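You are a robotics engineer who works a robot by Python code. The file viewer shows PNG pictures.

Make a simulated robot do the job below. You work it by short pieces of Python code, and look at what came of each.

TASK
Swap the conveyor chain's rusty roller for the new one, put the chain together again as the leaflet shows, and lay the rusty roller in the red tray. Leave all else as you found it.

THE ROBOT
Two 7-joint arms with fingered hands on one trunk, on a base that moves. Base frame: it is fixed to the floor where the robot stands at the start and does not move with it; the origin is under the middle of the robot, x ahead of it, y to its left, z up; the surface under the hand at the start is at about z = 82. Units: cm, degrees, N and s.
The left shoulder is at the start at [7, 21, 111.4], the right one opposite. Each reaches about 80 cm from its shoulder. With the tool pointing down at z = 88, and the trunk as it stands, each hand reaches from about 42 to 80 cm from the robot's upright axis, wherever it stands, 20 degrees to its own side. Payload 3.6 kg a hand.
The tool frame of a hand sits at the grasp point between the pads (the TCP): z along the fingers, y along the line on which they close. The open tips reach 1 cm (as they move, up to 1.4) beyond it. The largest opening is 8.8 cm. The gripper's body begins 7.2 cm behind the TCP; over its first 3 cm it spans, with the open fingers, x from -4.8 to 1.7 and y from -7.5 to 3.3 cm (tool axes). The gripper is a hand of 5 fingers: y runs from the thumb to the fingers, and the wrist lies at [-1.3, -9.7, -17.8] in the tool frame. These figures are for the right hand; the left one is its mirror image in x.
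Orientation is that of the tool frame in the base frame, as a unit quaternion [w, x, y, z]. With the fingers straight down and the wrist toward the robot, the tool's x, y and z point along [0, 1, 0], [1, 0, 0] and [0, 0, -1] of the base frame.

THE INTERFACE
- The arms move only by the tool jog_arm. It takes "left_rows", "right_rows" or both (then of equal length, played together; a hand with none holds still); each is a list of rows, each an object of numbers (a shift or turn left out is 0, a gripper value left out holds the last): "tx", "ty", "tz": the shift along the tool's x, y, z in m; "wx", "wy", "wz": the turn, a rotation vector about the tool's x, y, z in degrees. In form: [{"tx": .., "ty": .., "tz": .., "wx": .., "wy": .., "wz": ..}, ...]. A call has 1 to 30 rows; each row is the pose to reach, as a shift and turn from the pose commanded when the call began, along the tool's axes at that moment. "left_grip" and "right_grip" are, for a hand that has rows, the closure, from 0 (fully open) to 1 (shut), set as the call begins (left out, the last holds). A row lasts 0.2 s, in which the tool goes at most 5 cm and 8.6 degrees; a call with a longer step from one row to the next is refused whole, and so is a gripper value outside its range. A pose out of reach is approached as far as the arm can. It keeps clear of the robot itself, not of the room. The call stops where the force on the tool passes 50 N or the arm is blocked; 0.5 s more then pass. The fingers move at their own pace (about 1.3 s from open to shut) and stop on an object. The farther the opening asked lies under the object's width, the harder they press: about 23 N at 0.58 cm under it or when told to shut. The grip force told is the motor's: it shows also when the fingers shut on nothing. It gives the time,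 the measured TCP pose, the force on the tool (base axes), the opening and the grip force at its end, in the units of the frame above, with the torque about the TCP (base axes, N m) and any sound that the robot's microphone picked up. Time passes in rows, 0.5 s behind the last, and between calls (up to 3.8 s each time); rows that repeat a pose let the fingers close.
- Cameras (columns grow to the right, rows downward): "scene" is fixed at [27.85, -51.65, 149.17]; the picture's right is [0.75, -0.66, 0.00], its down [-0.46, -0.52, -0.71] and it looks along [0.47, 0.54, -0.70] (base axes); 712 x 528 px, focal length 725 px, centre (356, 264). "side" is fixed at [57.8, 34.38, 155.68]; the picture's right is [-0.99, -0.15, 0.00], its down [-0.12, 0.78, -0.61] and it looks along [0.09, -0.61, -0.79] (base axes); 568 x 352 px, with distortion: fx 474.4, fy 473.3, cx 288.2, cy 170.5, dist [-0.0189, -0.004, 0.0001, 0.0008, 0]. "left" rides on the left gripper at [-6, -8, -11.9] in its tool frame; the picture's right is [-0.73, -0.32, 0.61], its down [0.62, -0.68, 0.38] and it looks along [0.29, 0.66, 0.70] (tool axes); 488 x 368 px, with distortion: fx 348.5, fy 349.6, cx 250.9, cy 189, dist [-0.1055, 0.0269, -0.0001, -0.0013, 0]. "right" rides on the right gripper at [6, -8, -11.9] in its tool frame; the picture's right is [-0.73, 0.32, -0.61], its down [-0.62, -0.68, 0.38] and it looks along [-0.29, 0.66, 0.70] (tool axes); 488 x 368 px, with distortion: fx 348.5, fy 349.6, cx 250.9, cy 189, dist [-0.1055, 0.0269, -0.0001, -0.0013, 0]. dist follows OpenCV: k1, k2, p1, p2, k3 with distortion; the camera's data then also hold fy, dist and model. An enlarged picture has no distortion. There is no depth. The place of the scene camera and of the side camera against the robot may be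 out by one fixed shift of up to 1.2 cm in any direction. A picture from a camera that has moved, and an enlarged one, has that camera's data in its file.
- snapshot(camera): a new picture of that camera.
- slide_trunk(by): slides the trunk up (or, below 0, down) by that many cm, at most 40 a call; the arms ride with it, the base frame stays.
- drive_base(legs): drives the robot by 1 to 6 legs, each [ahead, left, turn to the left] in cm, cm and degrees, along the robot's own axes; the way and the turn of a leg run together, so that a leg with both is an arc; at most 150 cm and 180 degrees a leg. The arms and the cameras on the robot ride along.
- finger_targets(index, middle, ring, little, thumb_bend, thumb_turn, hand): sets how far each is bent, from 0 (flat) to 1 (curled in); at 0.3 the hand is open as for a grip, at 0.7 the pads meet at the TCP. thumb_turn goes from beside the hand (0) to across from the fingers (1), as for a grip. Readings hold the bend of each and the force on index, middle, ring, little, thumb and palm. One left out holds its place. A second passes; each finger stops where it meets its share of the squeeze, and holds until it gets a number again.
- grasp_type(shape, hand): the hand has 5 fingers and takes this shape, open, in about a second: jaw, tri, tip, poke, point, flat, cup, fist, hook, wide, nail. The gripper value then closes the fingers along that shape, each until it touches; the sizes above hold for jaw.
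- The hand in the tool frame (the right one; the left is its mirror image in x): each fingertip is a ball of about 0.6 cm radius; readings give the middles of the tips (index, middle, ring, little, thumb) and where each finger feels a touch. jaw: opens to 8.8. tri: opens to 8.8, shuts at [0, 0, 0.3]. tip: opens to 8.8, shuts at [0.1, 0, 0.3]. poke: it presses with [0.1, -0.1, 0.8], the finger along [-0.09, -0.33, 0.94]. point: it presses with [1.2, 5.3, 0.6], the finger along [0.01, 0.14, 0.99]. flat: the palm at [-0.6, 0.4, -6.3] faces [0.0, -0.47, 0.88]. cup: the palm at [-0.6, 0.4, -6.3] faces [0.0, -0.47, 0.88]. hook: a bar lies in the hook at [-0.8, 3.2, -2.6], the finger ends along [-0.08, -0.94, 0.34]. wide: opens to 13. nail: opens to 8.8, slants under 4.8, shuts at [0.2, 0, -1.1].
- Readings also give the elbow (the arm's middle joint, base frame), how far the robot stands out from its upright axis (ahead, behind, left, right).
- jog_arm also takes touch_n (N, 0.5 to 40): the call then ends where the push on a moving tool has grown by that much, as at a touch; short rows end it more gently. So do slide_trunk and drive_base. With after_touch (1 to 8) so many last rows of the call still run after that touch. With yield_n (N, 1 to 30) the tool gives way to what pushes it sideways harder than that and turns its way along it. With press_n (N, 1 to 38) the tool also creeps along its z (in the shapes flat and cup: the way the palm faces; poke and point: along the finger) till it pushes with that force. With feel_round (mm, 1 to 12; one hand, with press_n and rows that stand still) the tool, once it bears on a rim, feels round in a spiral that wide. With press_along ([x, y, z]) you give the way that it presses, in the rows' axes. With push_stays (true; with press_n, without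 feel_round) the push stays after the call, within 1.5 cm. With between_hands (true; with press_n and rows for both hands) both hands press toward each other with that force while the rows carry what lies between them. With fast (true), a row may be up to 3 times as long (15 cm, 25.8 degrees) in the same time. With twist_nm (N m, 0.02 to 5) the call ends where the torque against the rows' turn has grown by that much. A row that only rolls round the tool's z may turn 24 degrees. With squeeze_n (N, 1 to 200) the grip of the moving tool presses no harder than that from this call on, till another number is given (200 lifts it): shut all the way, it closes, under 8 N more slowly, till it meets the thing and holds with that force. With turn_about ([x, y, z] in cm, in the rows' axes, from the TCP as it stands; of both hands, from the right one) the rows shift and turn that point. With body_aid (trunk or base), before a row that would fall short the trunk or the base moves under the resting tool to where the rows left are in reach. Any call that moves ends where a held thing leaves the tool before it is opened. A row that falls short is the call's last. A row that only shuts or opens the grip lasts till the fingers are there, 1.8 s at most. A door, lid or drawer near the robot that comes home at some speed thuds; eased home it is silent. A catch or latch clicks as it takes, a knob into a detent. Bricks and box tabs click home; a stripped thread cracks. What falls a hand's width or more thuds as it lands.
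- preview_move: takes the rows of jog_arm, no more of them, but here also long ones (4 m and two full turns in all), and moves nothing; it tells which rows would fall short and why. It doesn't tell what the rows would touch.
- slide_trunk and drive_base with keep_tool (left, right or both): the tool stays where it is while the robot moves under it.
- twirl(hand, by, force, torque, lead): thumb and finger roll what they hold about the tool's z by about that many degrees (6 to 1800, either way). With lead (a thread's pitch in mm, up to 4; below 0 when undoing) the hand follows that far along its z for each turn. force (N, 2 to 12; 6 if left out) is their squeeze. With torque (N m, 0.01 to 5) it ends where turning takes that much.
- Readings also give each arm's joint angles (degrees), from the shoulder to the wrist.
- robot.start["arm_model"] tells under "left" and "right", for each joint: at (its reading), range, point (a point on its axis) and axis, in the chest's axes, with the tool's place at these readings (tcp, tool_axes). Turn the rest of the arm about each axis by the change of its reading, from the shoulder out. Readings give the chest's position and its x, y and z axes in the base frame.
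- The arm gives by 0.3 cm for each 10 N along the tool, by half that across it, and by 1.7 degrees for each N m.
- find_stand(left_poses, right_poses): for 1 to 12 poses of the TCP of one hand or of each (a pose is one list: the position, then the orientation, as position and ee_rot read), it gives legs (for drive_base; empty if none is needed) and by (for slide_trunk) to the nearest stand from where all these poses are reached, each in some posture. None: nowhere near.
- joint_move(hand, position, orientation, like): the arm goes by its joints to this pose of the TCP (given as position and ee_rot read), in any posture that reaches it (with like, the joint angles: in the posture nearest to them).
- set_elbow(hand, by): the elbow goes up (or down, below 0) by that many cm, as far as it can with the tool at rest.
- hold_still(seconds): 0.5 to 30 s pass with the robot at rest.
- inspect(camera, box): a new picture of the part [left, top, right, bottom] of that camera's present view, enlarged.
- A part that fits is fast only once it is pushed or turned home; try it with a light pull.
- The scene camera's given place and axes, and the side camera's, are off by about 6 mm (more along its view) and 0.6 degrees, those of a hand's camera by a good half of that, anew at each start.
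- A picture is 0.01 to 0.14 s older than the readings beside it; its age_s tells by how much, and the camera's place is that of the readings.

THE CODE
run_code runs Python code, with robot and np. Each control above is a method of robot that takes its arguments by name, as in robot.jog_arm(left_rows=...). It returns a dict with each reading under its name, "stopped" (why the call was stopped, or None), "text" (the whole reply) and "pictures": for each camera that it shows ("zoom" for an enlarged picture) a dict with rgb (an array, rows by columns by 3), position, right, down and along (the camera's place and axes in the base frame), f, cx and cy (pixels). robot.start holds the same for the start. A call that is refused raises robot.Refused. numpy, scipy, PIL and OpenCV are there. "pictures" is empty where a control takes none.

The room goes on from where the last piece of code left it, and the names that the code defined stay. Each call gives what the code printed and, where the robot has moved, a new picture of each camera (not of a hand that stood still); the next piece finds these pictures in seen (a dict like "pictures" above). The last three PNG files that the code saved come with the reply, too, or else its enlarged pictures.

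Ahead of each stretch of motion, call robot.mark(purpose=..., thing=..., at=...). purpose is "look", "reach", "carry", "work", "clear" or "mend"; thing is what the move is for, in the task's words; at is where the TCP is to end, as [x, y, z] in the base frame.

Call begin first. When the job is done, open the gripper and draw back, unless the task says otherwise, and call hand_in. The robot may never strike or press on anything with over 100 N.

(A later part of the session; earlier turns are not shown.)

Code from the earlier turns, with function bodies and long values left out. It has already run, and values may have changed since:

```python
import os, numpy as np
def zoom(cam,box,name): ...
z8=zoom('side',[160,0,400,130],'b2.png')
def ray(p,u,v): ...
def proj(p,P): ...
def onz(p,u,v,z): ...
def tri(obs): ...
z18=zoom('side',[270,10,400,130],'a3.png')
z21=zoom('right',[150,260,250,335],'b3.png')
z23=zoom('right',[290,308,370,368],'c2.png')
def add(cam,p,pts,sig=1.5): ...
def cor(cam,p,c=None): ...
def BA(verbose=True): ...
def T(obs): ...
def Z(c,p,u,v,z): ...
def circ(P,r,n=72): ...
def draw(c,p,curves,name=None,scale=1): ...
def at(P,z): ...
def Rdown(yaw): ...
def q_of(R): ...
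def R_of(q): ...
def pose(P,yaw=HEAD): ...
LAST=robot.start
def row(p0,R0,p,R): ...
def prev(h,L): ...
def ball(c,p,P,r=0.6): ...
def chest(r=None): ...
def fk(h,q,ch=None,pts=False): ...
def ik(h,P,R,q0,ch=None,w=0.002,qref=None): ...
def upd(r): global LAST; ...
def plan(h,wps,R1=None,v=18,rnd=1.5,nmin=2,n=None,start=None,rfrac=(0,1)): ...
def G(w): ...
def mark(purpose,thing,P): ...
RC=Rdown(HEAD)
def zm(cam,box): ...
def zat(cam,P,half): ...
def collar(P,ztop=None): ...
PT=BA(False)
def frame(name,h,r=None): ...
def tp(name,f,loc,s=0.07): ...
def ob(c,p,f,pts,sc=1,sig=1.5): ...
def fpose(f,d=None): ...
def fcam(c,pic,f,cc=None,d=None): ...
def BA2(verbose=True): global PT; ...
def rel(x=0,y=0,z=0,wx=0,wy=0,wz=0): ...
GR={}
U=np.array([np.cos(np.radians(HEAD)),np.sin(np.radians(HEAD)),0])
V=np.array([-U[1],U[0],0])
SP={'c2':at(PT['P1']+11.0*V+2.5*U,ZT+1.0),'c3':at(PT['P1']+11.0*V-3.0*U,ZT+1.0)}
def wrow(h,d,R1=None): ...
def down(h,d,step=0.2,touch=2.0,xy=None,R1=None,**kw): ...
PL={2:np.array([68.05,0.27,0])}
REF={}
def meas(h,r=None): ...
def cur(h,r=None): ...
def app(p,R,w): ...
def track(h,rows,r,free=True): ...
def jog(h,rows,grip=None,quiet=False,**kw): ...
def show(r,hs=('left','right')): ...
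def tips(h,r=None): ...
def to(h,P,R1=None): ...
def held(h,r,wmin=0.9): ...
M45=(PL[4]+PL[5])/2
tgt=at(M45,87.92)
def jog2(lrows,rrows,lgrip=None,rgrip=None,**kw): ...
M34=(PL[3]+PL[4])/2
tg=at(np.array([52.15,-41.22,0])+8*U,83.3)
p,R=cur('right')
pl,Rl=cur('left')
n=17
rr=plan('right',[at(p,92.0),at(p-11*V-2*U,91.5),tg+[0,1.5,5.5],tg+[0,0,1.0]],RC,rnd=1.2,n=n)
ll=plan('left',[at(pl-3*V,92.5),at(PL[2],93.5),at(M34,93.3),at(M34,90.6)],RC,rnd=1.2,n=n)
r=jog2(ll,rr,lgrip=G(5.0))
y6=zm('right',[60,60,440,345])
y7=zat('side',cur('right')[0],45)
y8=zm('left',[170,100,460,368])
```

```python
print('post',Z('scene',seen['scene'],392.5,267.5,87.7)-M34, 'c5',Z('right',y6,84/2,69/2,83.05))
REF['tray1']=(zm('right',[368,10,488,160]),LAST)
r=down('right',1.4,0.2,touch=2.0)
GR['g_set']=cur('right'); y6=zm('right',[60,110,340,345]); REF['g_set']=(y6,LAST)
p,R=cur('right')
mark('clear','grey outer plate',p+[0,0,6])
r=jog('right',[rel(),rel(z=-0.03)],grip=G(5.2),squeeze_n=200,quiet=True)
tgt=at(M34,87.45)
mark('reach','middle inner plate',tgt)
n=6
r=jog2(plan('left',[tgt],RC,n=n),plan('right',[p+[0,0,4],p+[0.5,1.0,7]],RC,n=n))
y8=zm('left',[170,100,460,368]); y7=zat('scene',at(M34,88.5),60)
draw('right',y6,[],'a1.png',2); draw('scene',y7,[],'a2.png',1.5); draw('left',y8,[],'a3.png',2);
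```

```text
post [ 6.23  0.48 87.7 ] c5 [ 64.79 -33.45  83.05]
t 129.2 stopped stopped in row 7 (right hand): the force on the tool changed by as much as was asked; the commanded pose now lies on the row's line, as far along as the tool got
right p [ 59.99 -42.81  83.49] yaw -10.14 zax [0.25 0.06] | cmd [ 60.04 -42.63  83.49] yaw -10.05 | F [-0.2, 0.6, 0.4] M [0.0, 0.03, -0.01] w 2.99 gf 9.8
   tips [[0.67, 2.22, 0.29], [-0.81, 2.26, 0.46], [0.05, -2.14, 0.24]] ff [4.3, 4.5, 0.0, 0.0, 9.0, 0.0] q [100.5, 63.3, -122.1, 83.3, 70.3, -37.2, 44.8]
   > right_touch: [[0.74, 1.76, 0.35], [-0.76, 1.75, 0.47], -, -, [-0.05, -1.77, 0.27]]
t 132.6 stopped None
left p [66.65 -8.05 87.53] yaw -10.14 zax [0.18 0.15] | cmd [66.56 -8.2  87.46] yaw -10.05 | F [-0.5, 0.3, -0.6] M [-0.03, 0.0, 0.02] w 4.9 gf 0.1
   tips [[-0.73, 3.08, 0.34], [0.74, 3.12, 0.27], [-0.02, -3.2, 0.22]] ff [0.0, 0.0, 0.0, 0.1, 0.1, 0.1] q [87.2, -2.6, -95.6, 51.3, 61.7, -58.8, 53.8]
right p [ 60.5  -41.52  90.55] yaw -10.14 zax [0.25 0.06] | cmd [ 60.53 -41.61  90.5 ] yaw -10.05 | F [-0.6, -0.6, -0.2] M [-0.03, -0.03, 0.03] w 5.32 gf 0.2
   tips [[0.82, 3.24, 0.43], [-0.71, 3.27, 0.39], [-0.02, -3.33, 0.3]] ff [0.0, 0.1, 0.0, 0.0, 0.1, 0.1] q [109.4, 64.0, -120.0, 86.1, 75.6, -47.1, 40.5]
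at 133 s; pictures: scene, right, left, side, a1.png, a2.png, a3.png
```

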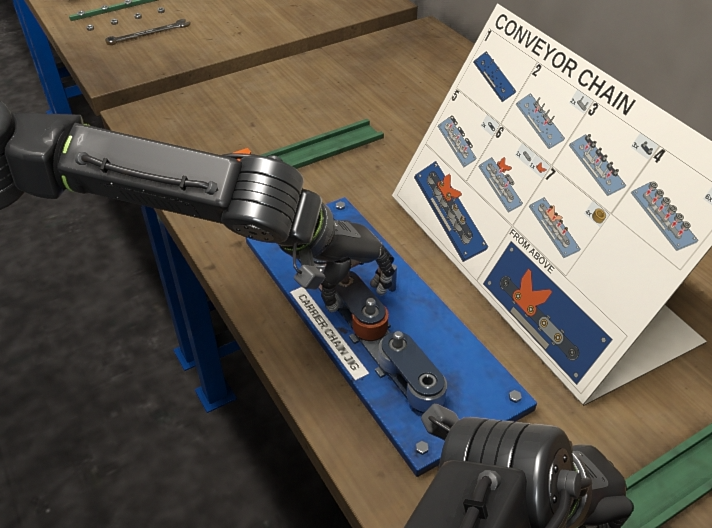

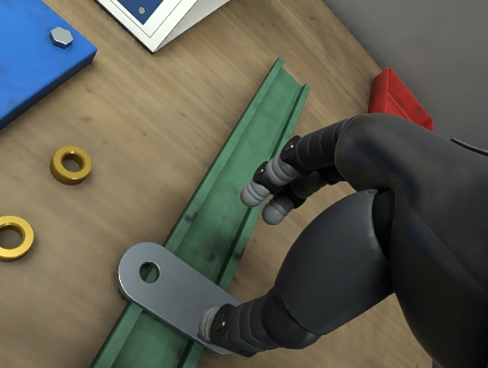

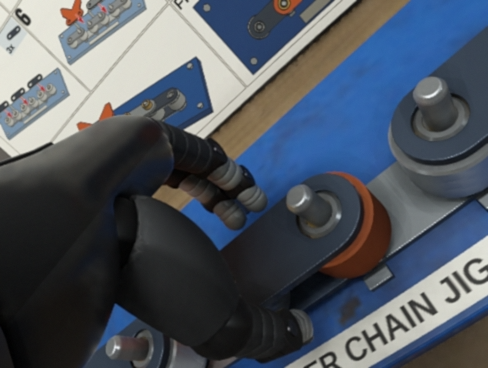

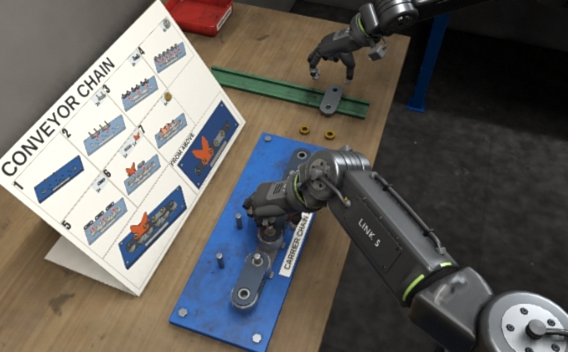

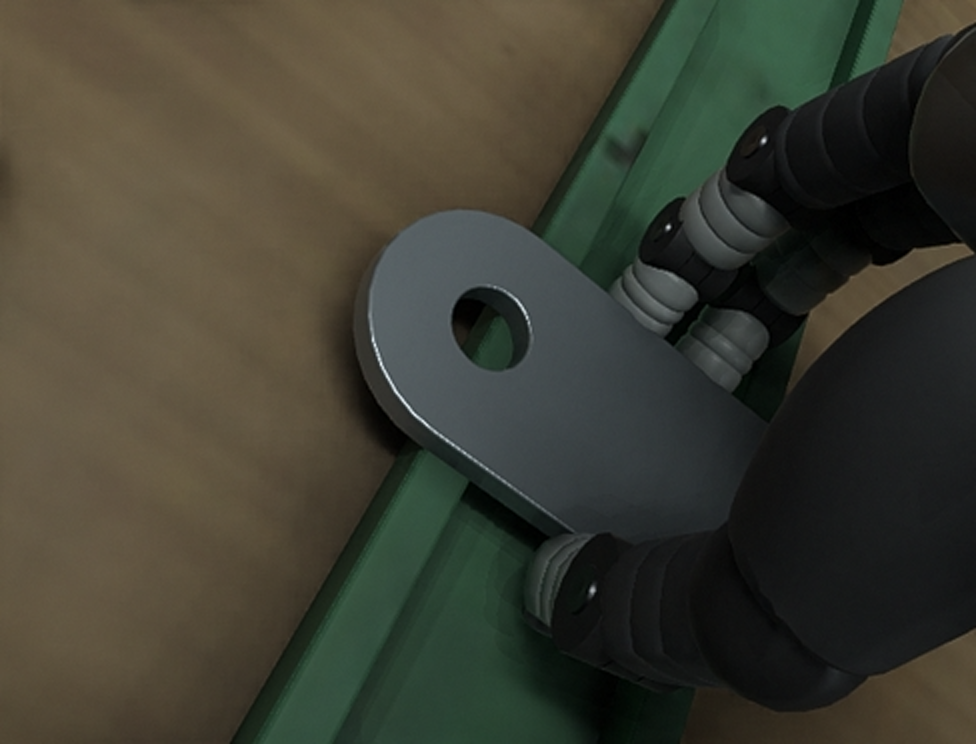

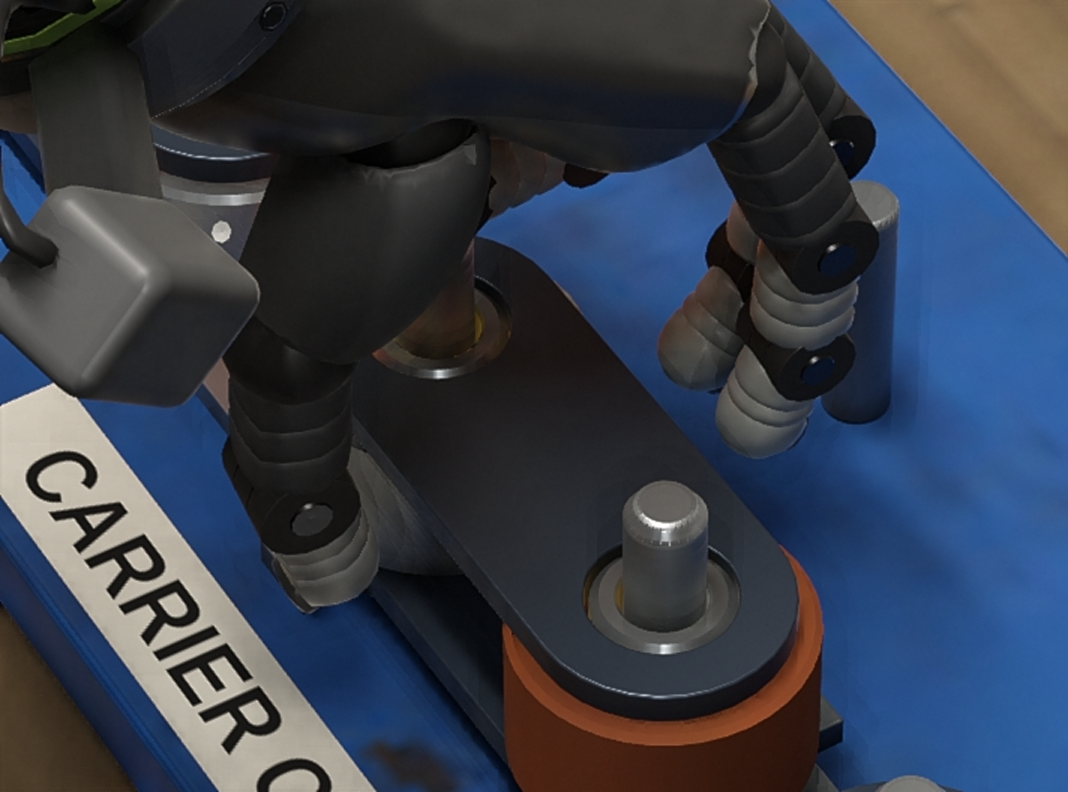

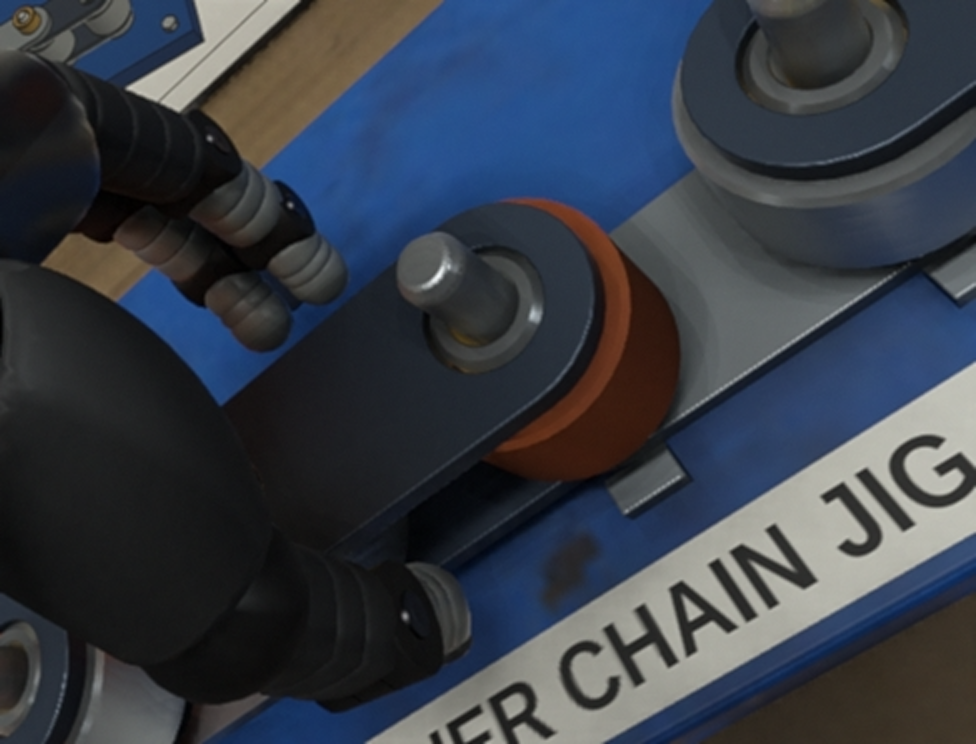

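```python
r=jog('left',[rel()]*2,grip=1.0,squeeze_n=10)
GR['i_pick']=cur('left'); y6=zm('left',[170,100,460,368]); REF['i_pick']=(y6,LAST,zat('scene',at(M34,88.5),60)); draw('left',y6,[],'a1.png',2)
if held('left',r,2.8):
    mark('carry','middle inner plate',at(PL[1]+4*V-2*U,93))
    r=jog('left',[wrow('left',[0,0,z]) for z in (0.15,0.45,0.9,1.4,1.9,2.4,2.9,3.3)],touch_n=7)
y6=zm('left',[170,100,460,368]); y7=zat('scene',at(M34,88.5),60)
draw('left',y6,[],'a2.png',2); draw('scene',y7,[],'a3.png',1.5);
```

```text
t 134.4 stopped None
left p [66.68 -8.05 87.53] yaw -10.14 zax [0.18 0.15] | cmd [66.58 -8.18 87.47] yaw -10.06 | F [0.9, -0.2, 0.5] M [0.0, -0.03, 0.02] w 2.88 gf 10.2
   tips [[-0.74, 2.07, 0.43], [0.66, 2.04, 0.36], [0.05, -2.19, 0.3]] ff [5.1, 5.1, 0.0, 0.0, 8.9, 0.0] q [87.2, -2.6, -95.6, 51.4, 61.6, -58.8, 53.8]
   > left_mean force: [0.97, -0.36, 0.07]
   > left_touch: [[-0.75, 1.78, 0.42], [0.79, 1.83, 0.27], -, -, [-0.04, -1.73, 0.34]]
   > right_mean force: [-0.12, -0.1, 0.0]
t 136.5 stopped None
left p [66.53 -8.08 90.64] yaw -10.14 zax [0.18 0.15] | cmd [66.57 -8.16 90.75] yaw -10.07 | F [-0.4, -0.6, -0.9] M [0.03, -0.02, 0.0] w 2.81 gf 10.3
   tips [[-0.74, 2.07, 0.43], [0.66, 2.04, 0.36], [0.05, -2.19, 0.3]] ff [4.7, 4.9, 0.1, 0.0, 9.7, 0.0] q [89.9, -2.0, -93.4, 52.5, 63.1, -61.9, 52.4]
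   > left_touch: [[-0.69, 1.69, 0.4], [0.73, 1.75, 0.29], -, -, [-0.03, -1.8, 0.33]]
at 137 s; pictures: scene, left, side, a1.png, a2.png, a3.png
```

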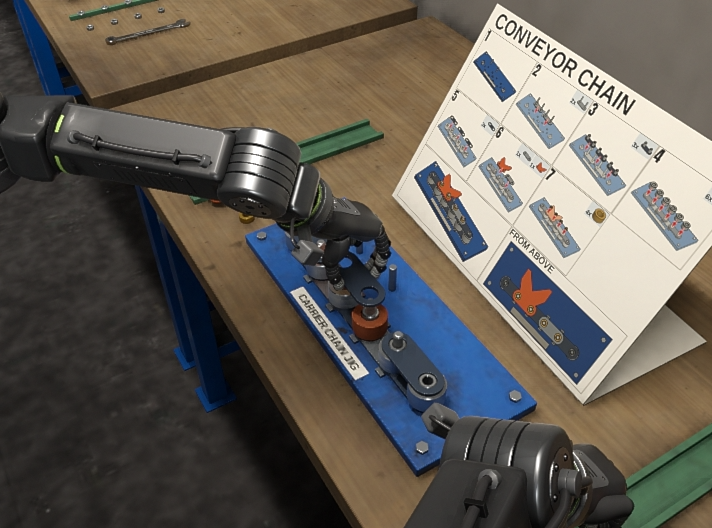

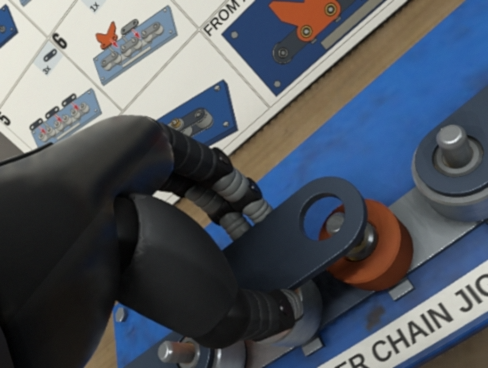

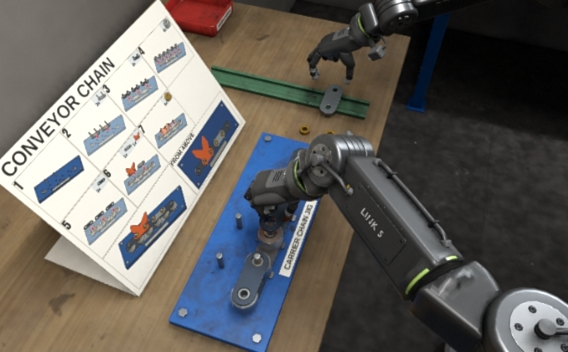

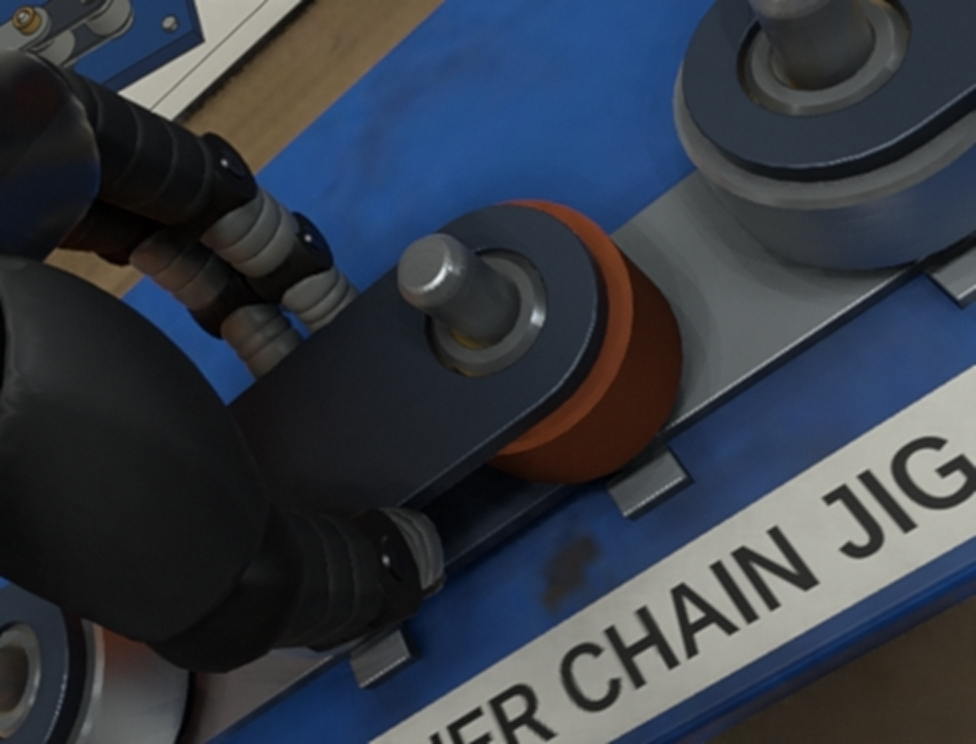

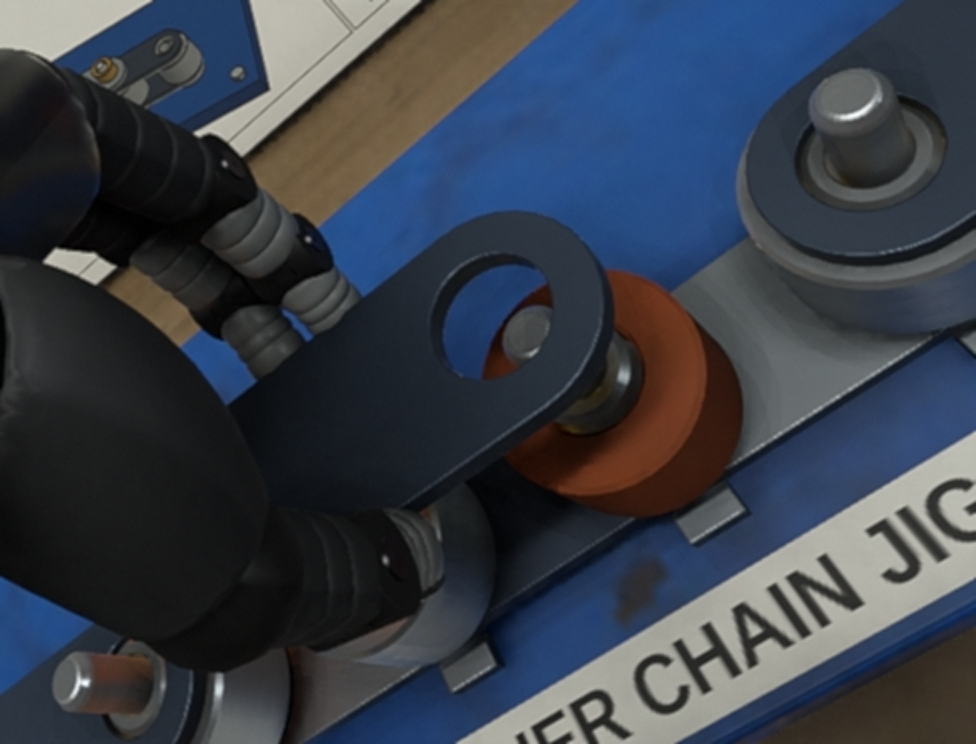

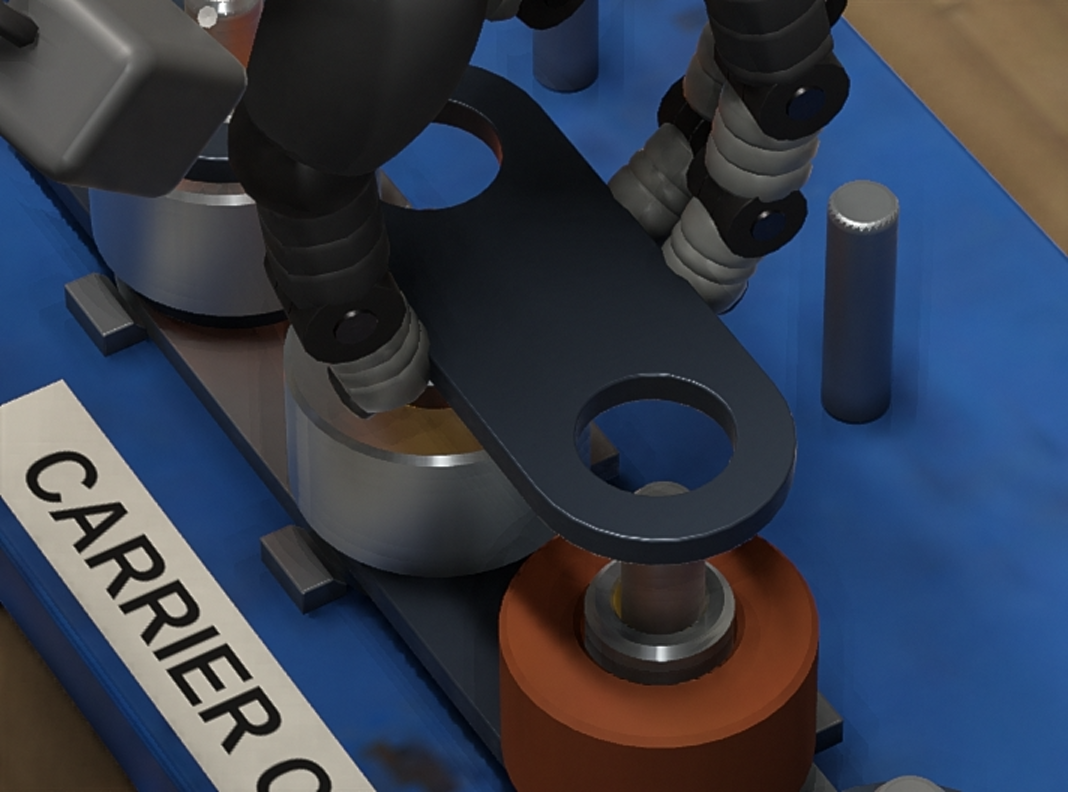

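```python
GR['i_up']=cur('left'); REF['i_up']=(y6,LAST,y7)
pl,Rl=cur('left'); p,R=cur('right')
tgt=at(PL[4],86.4)
mark('reach','rusty roller',tgt)
n=17
ll=plan('left',[at(pl,92.5),[69.0,11.5,93]],Rl,rnd=1.0,n=12); ll=ll+[ll[-1]]*(n-12)
rr=plan('right',[at(PL[6]-4*V,93),at(PL[5],93.5),at(PL[4],92.5),at(PL[4],90),tgt],RC,rnd=1.0,n=n)
r=jog2(ll,rr,rgrip=G(5.8))
y6=zm('right',[100,150,340,345]); y7=zat('side',cur('right')[0],45)
draw('right',y6,[at(PL[4],89.3),circ(at(PL[4],87.05),2.03)],'a1.png',2); draw('side',y7,[],'a2.png',2);
```

```text
t 141.3 stopped None
left p [68.89 11.54 92.95] yaw -10.14 zax [0.25 0.06] | cmd [68.98 11.51 92.99] yaw -10.08 | F [-0.5, 0.1, -1.2] M [0.04, 0.03, 0.01] w 2.98 gf 10.1
   tips [[-0.8, 2.12, 0.34], [0.76, 2.14, 0.37], [-0.02, -2.27, 0.18]] ff [5.1, 4.6, 0.0, 0.0, 9.6, 0.1] q [92.2, 26.5, -91.8, 69.3, 69.5, -59.2, 39.0]
right p [ 65.92 -11.18  86.39] yaw -10.14 zax [0.25 0.06] | cmd [ 66.03 -11.07  86.4 ] yaw -10.05 | F [-0.7, -0.2, -0.5] M [-0.02, 0.02, 0.02] w 5.92 gf 0.0
   tips [[0.87, 3.46, 0.44], [-0.68, 3.48, 0.36], [0.01, -3.62, 0.3]] ff [0.1, 0.1, 0.0, 0.0, 0.1, 0.0] q [100.2, 22.2, -116.9, 77.9, 65.3, -56.6, 79.4]
   > left_touch: [[-0.88, 1.77, 0.38], [0.82, 1.64, 0.3], -, -, [0.01, -1.91, 0.2]]
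at 141 s; pictures: scene, right, left, side, a1.png, a2.png
```

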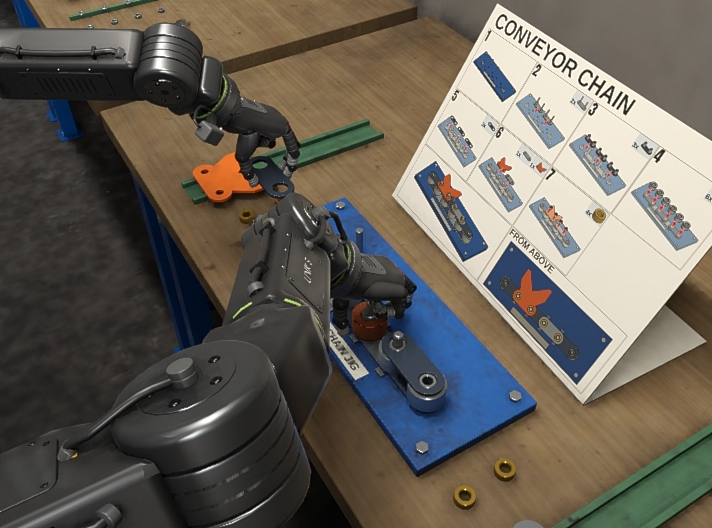

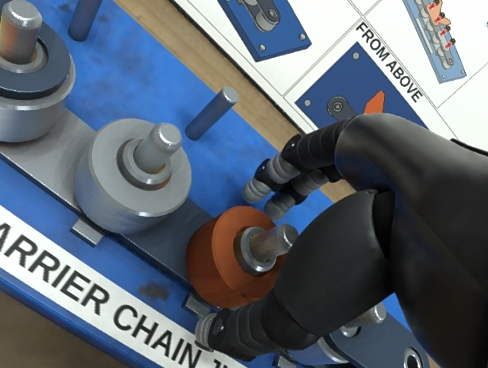

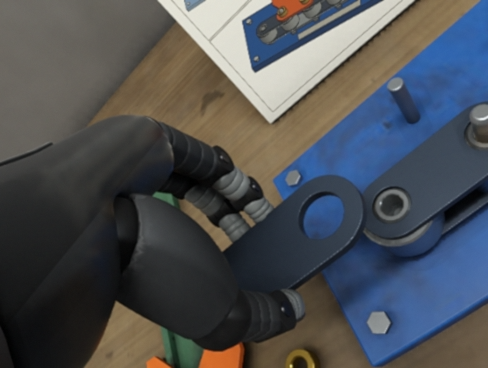

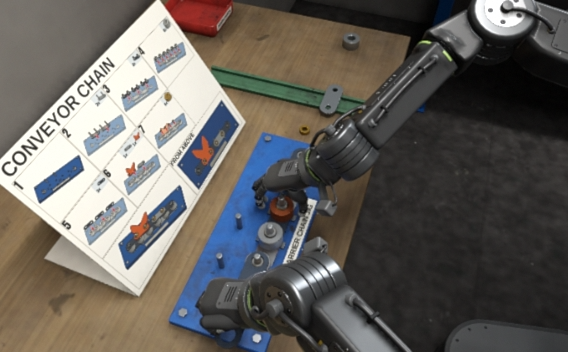

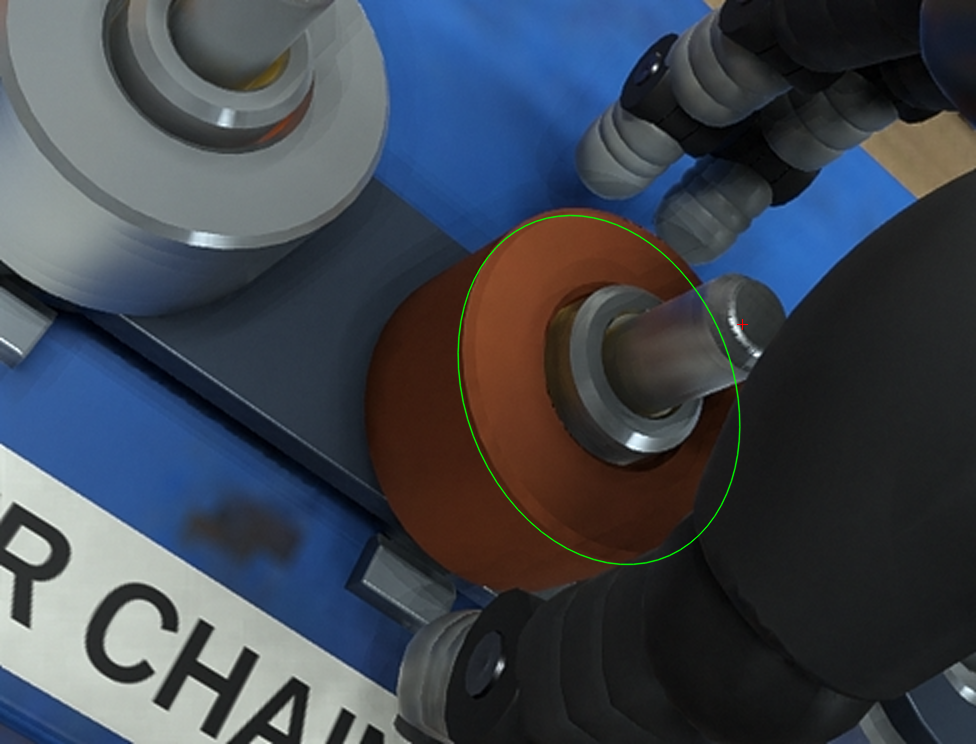

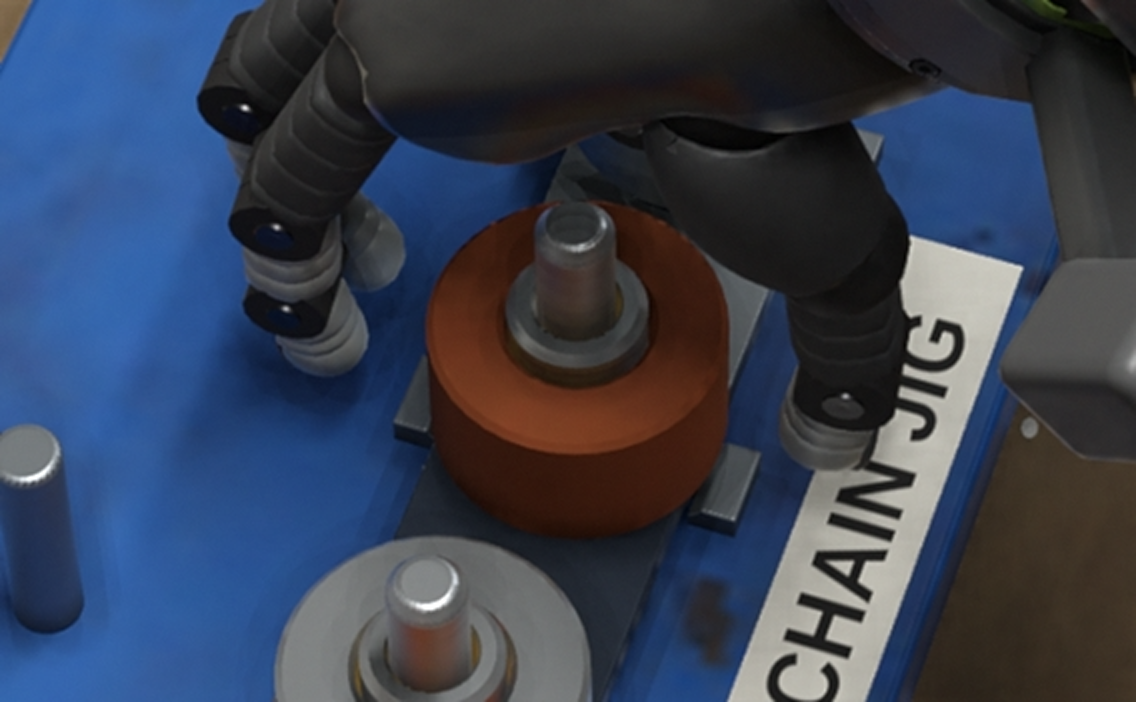

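```python
r=jog('right',[rel()]*2,grip=1.0,squeeze_n=13)
GR['r_pick']=cur('right'); y6=zm('right',[100,150,340,345]); REF['r_pick']=(y6,LAST,zat('side',at(PL[4],87),45)); draw('right',y6,[],'a1.png',2)
SP['rusty']=np.array([61.0,-54.5,84.0])
if held('right',r,3.2):
    mark('carry','rusty roller',SP['rusty'])
    r=jog('right',[wrow('right',[0,0,z]) for z in (0.15,0.45,0.9,1.4,1.9,2.4,2.9,3.4,3.9,4.4,4.9,5.4)],touch_n=8)
y6=zm('right',[100,150,340,345]); y7=zat('side',at(PL[4],89),45)
draw('right',y6,[],'a2.png',2); draw('side',y7,[],'a3.png',2);
p,R=cur('right'); RN=Rdown(-30)
N=np.array([57.25,-63.6,0])
print(robot.preview_move(right_rows=[row(p,R,at(PL[6],93),Rdown(-14)),row(p,R,SP['rusty']+[0,0,6],RN),row(p,R,SP['rusty'],RN),row(p,R,SP['rusty']+[0,0,4],RN),row(p,R,at(N,88),RN),row(p,R,at(N,84),RN),row(p,R,at(N,90),RN),row(p,R,at(PL[4],93),RC),row(p,R,at(PL[4],86.4),RC)])['text'])
```

```text
t 143.2 stopped None
right p [ 65.93 -11.19  86.35] yaw -10.14 zax [0.25 0.06] | cmd [ 66.01 -11.09  86.39] yaw -10.06 | F [0.5, 1.2, 0.0] M [-0.01, -0.01, 0.04] w 3.45 gf 8.8
   tips [[0.74, 2.28, 0.34], [-0.7, 2.26, 0.3], [0.01, -2.61, 0.24]] ff [4.2, 4.9, 0.1, 0.0, 8.3, 0.0] q [100.1, 22.2, -116.9, 77.9, 65.3, -56.6, 79.5]
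   > left_mean force: [-0.05, -0.09, -0.95]
   > left_touch: [[-0.78, 1.63, 0.28], [0.67, 1.73, 0.41], -, -, [0.0, -1.88, 0.2]]
   > right_mean force: [0.03, -0.01, -0.1]
   > right_touch: [[0.61, 1.91, 0.29], [-0.63, 1.87, 0.28], -, -, [-0.02, -2.19, 0.27]]
t 146.1 stopped None
right p [ 66.05 -11.16  91.74] yaw -10.14 zax [0.25 0.06] | cmd [ 66.02 -11.1   91.78] yaw -10.07 | F [0.4, 0.6, -1.7] M [0.02, 0.01, 0.0] w 3.31 gf 13.5
   tips [[0.82, 2.23, 0.33], [-0.7, 2.26, 0.3], [0.01, -2.61, 0.24]] ff [5.5, 6.7, 0.0, 0.0, 11.6, 0.1] q [104.5, 23.4, -114.1, 79.0, 69.6, -60.6, 75.3]
   > left_touch: [[-0.8, 1.71, 0.34], [0.73, 1.71, 0.41], -, -, [0.03, -1.82, 0.29]]
   > right_touch: [[0.67, 1.78, 0.31], [-0.58, 1.89, 0.3], -, -, [-0.1, -2.17, 0.2]]
every row is in reach
right fingertips at the last pose, as now bent (base frame): [[68.3, -10.6, 86.0], [68.1, -12.1, 86.0], [65.3, -13.0, 91.9], [65.0, -14.0, 92.3], [63.5, -10.6, 86.2]]
at 146 s; pictures: scene, right, side, a1.png, a2.png, a3.png
```

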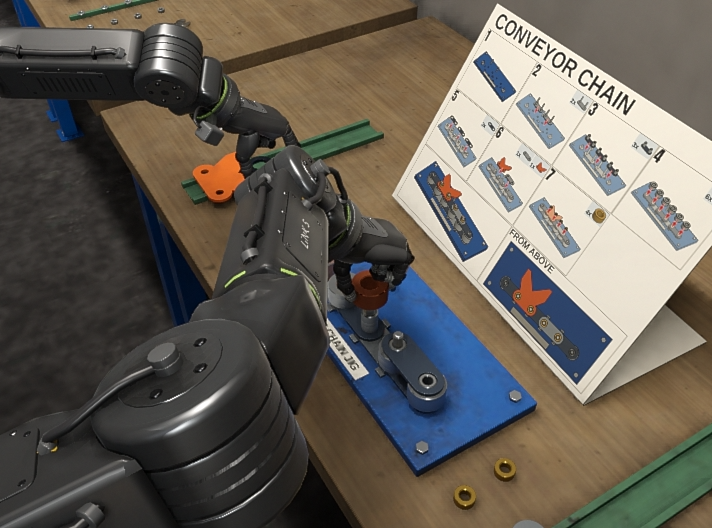

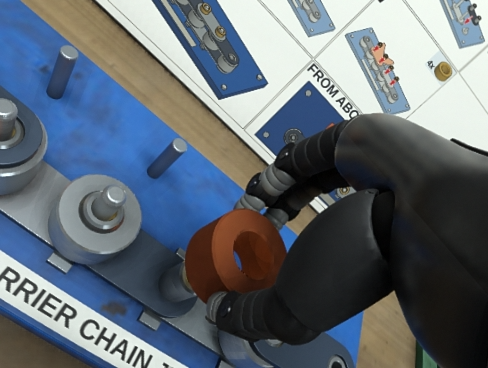

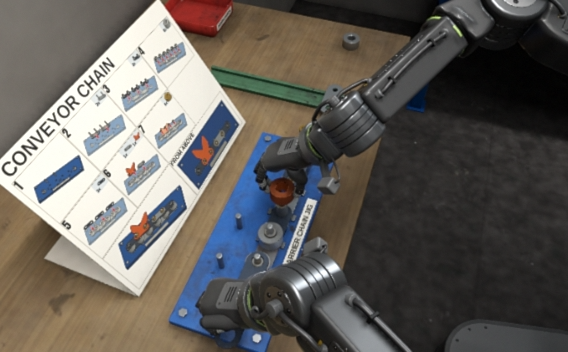

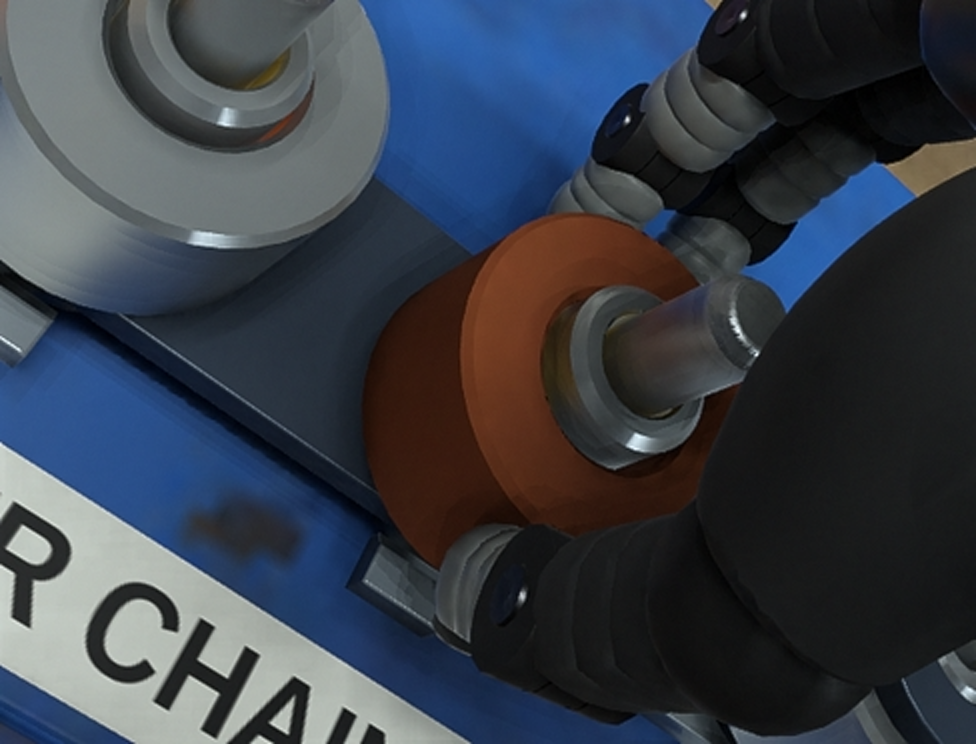

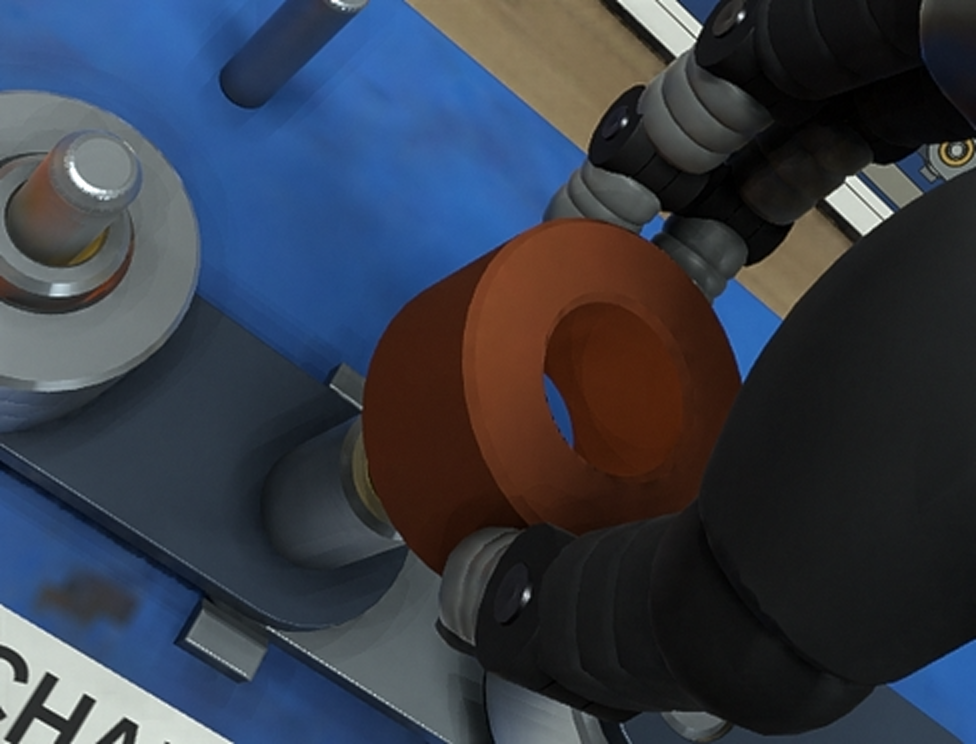

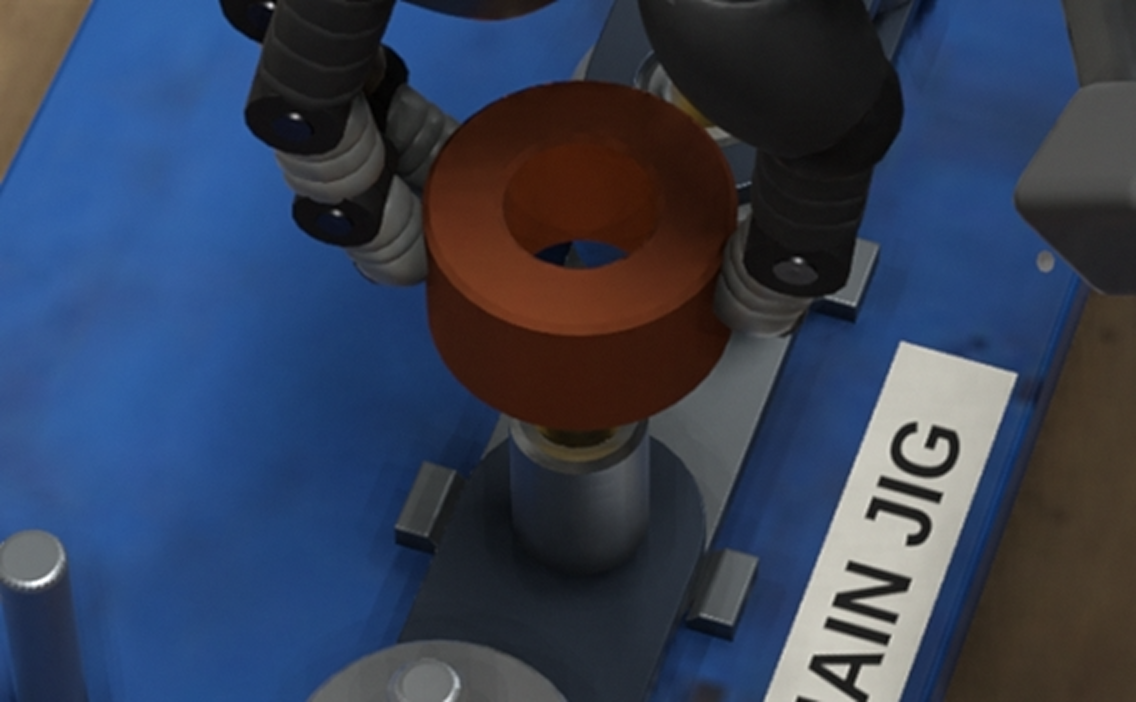

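```python
GR['r_up']=cur('right'); REF['r_up']=(y6,LAST,y7)
p,R=cur('right'); tgt=at(SP['rusty'],83.9)
r=jog('right',plan('right',[at(p,93.3),at(PL[6]-2*V,93),tgt+[0.3,3,6],tgt+[0,0,2.5],tgt+[0,0,0.7]],RN,v=22,rnd=1.2,rfrac=(0.05,0.9)))
r=down('right',1.2,0.2,touch=2.5)
GR['r_set']=cur('right')
y7=zat('side',at(N,84.5)+[1,4,0],45); y6=zm('right',[100,150,340,345])
draw('side',y7,[circ(at(N,84.55),2.03),circ(at(N,82.15),2.03)]+[ball('side',y7,t) for t in tips('right')[[0,1,4]]],'a1.png',2); draw('right',y6,[],'a2.png',2);
```

```text
t 150.8 stopped None
right p [ 61.04 -54.6   84.54] yaw -29.84 zax [-0.26 -0.02] | cmd [ 61.01 -54.52  84.59] yaw -29.98 | F [0.4, -0.4, -0.6] M [0.01, -0.02, 0.01] w 3.25 gf 13.3
   tips [[0.82, 2.23, 0.33], [-0.83, 2.26, 0.48], [0.06, -2.55, 0.22]] ff [5.7, 6.2, 0.0, 0.1, 11.5, 0.1] q [97.9, 61.7, -119.3, 63.1, 78.4, -41.4, 42.7]
   > left_touch: [[-0.85, 1.76, 0.37], [0.65, 1.69, 0.42], -, -, [0.03, -1.9, 0.2]]
   > right_touch: [[0.65, 1.76, 0.37], [-0.71, 1.85, 0.39], -, -, [0.02, -2.19, 0.29]]
t 152.6 stopped stopped in row 6 (right hand): the force on the tool changed by as much as was asked; the commanded pose now lies on the row's line, as far along as the tool got
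right p [ 60.93 -54.45  83.86] yaw -29.84 zax [-0.26 -0.02] | cmd [ 61.01 -54.52  83.86] yaw -29.98 | F [0.1, 0.0, 0.4] M [-0.04, -0.03, 0.05] w 3.25 gf 13.2
   tips [[0.82, 2.23, 0.33], [-0.83, 2.26, 0.48], [0.03, -2.47, 0.17]] ff [5.5, 7.3, 0.0, 0.0, 12.1, 0.0] q [97.9, 60.9, -121.3, 62.4, 79.3, -39.7, 43.3]
   > left_touch: [[-0.82, 1.73, 0.31], [0.72, 1.72, 0.27], -, -, [0.0, -1.89, 0.19]]
   > right_touch: [[0.75, 1.85, 0.32], [-0.76, 1.99, 0.41], -, -, [-0.15, -2.26, 0.23]]
at 153 s; pictures: scene, right, side, a1.png, a2.png
```

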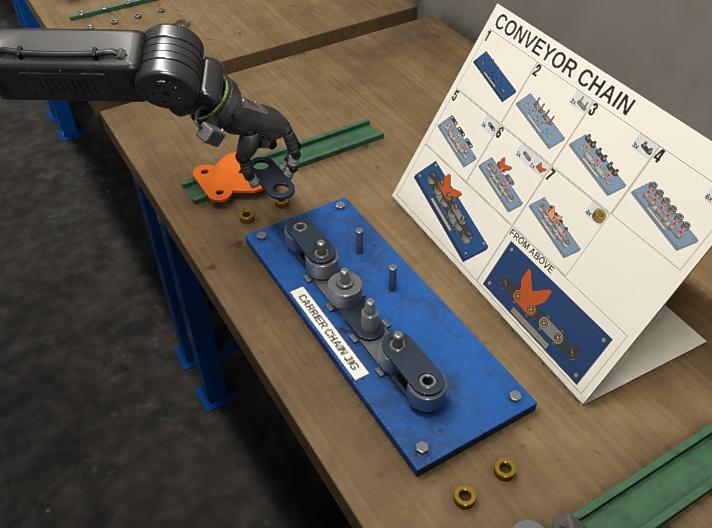

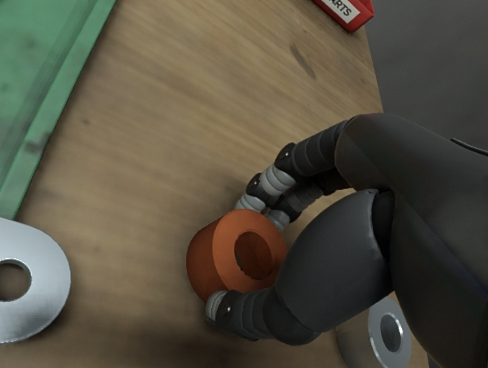

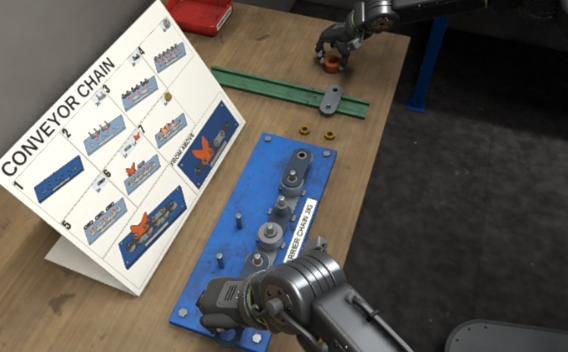

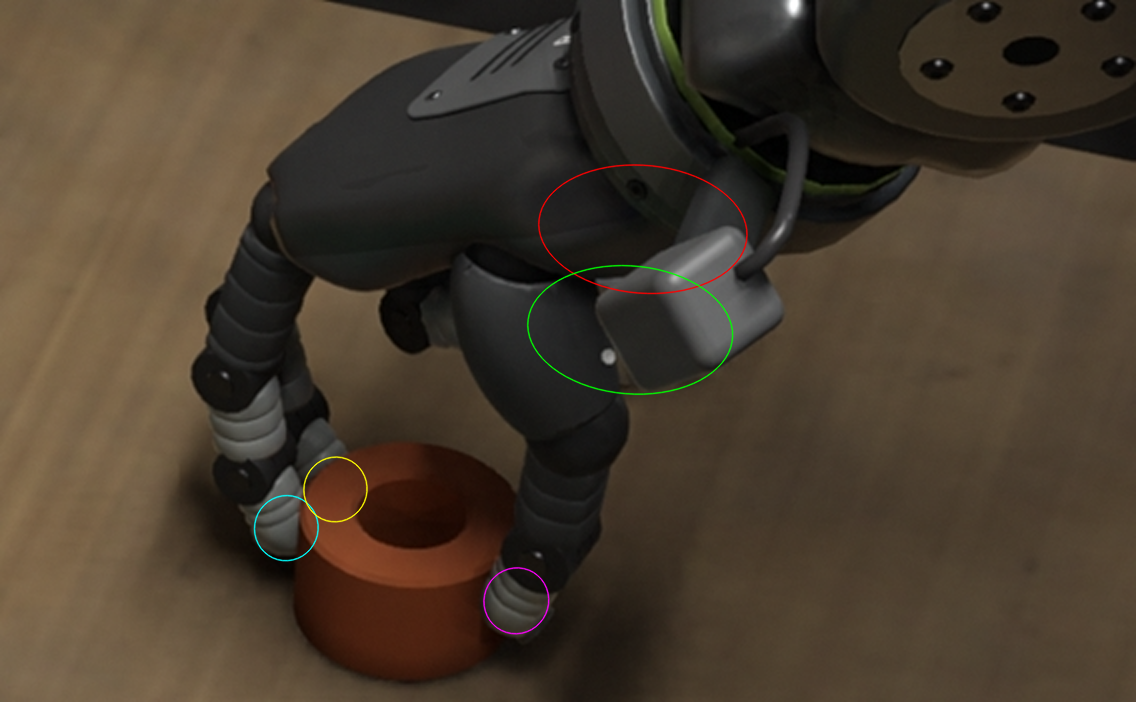

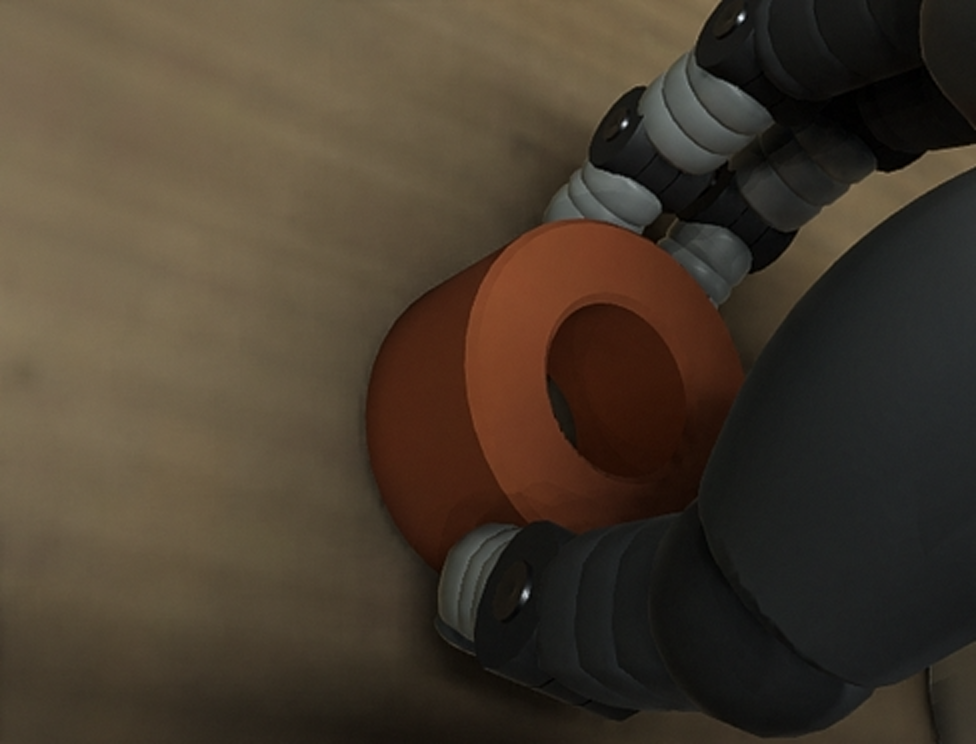

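```python
y8=zm('right',[330,278,450,368]); REF['tray2']=(zm('right',[270,0,410,105]),LAST)
print(T([('side',z18,331,81),('right',seen['right'],391.5,331.5)]),Z('side',z18,331,81,84.5),Z('right',seen['right'],391.5,331.5,84.5),Z('right',z23,292,266,84.5))
N=np.array([57.3,-63.72,0])
draw('right',y8,[circ(at(N,84.5),2.03),circ(at(N,84.5),0.95)],'a1.png',2);
```

```text
(array([ 57.31, -63.37,  84.89]), [0.08, 0.08]) [ 57.22 -63.92  84.5 ] [ 57.39 -63.99  84.5 ] [ 57.37 -63.82  84.5 ]
at 153 s; pictures: a1.png
```

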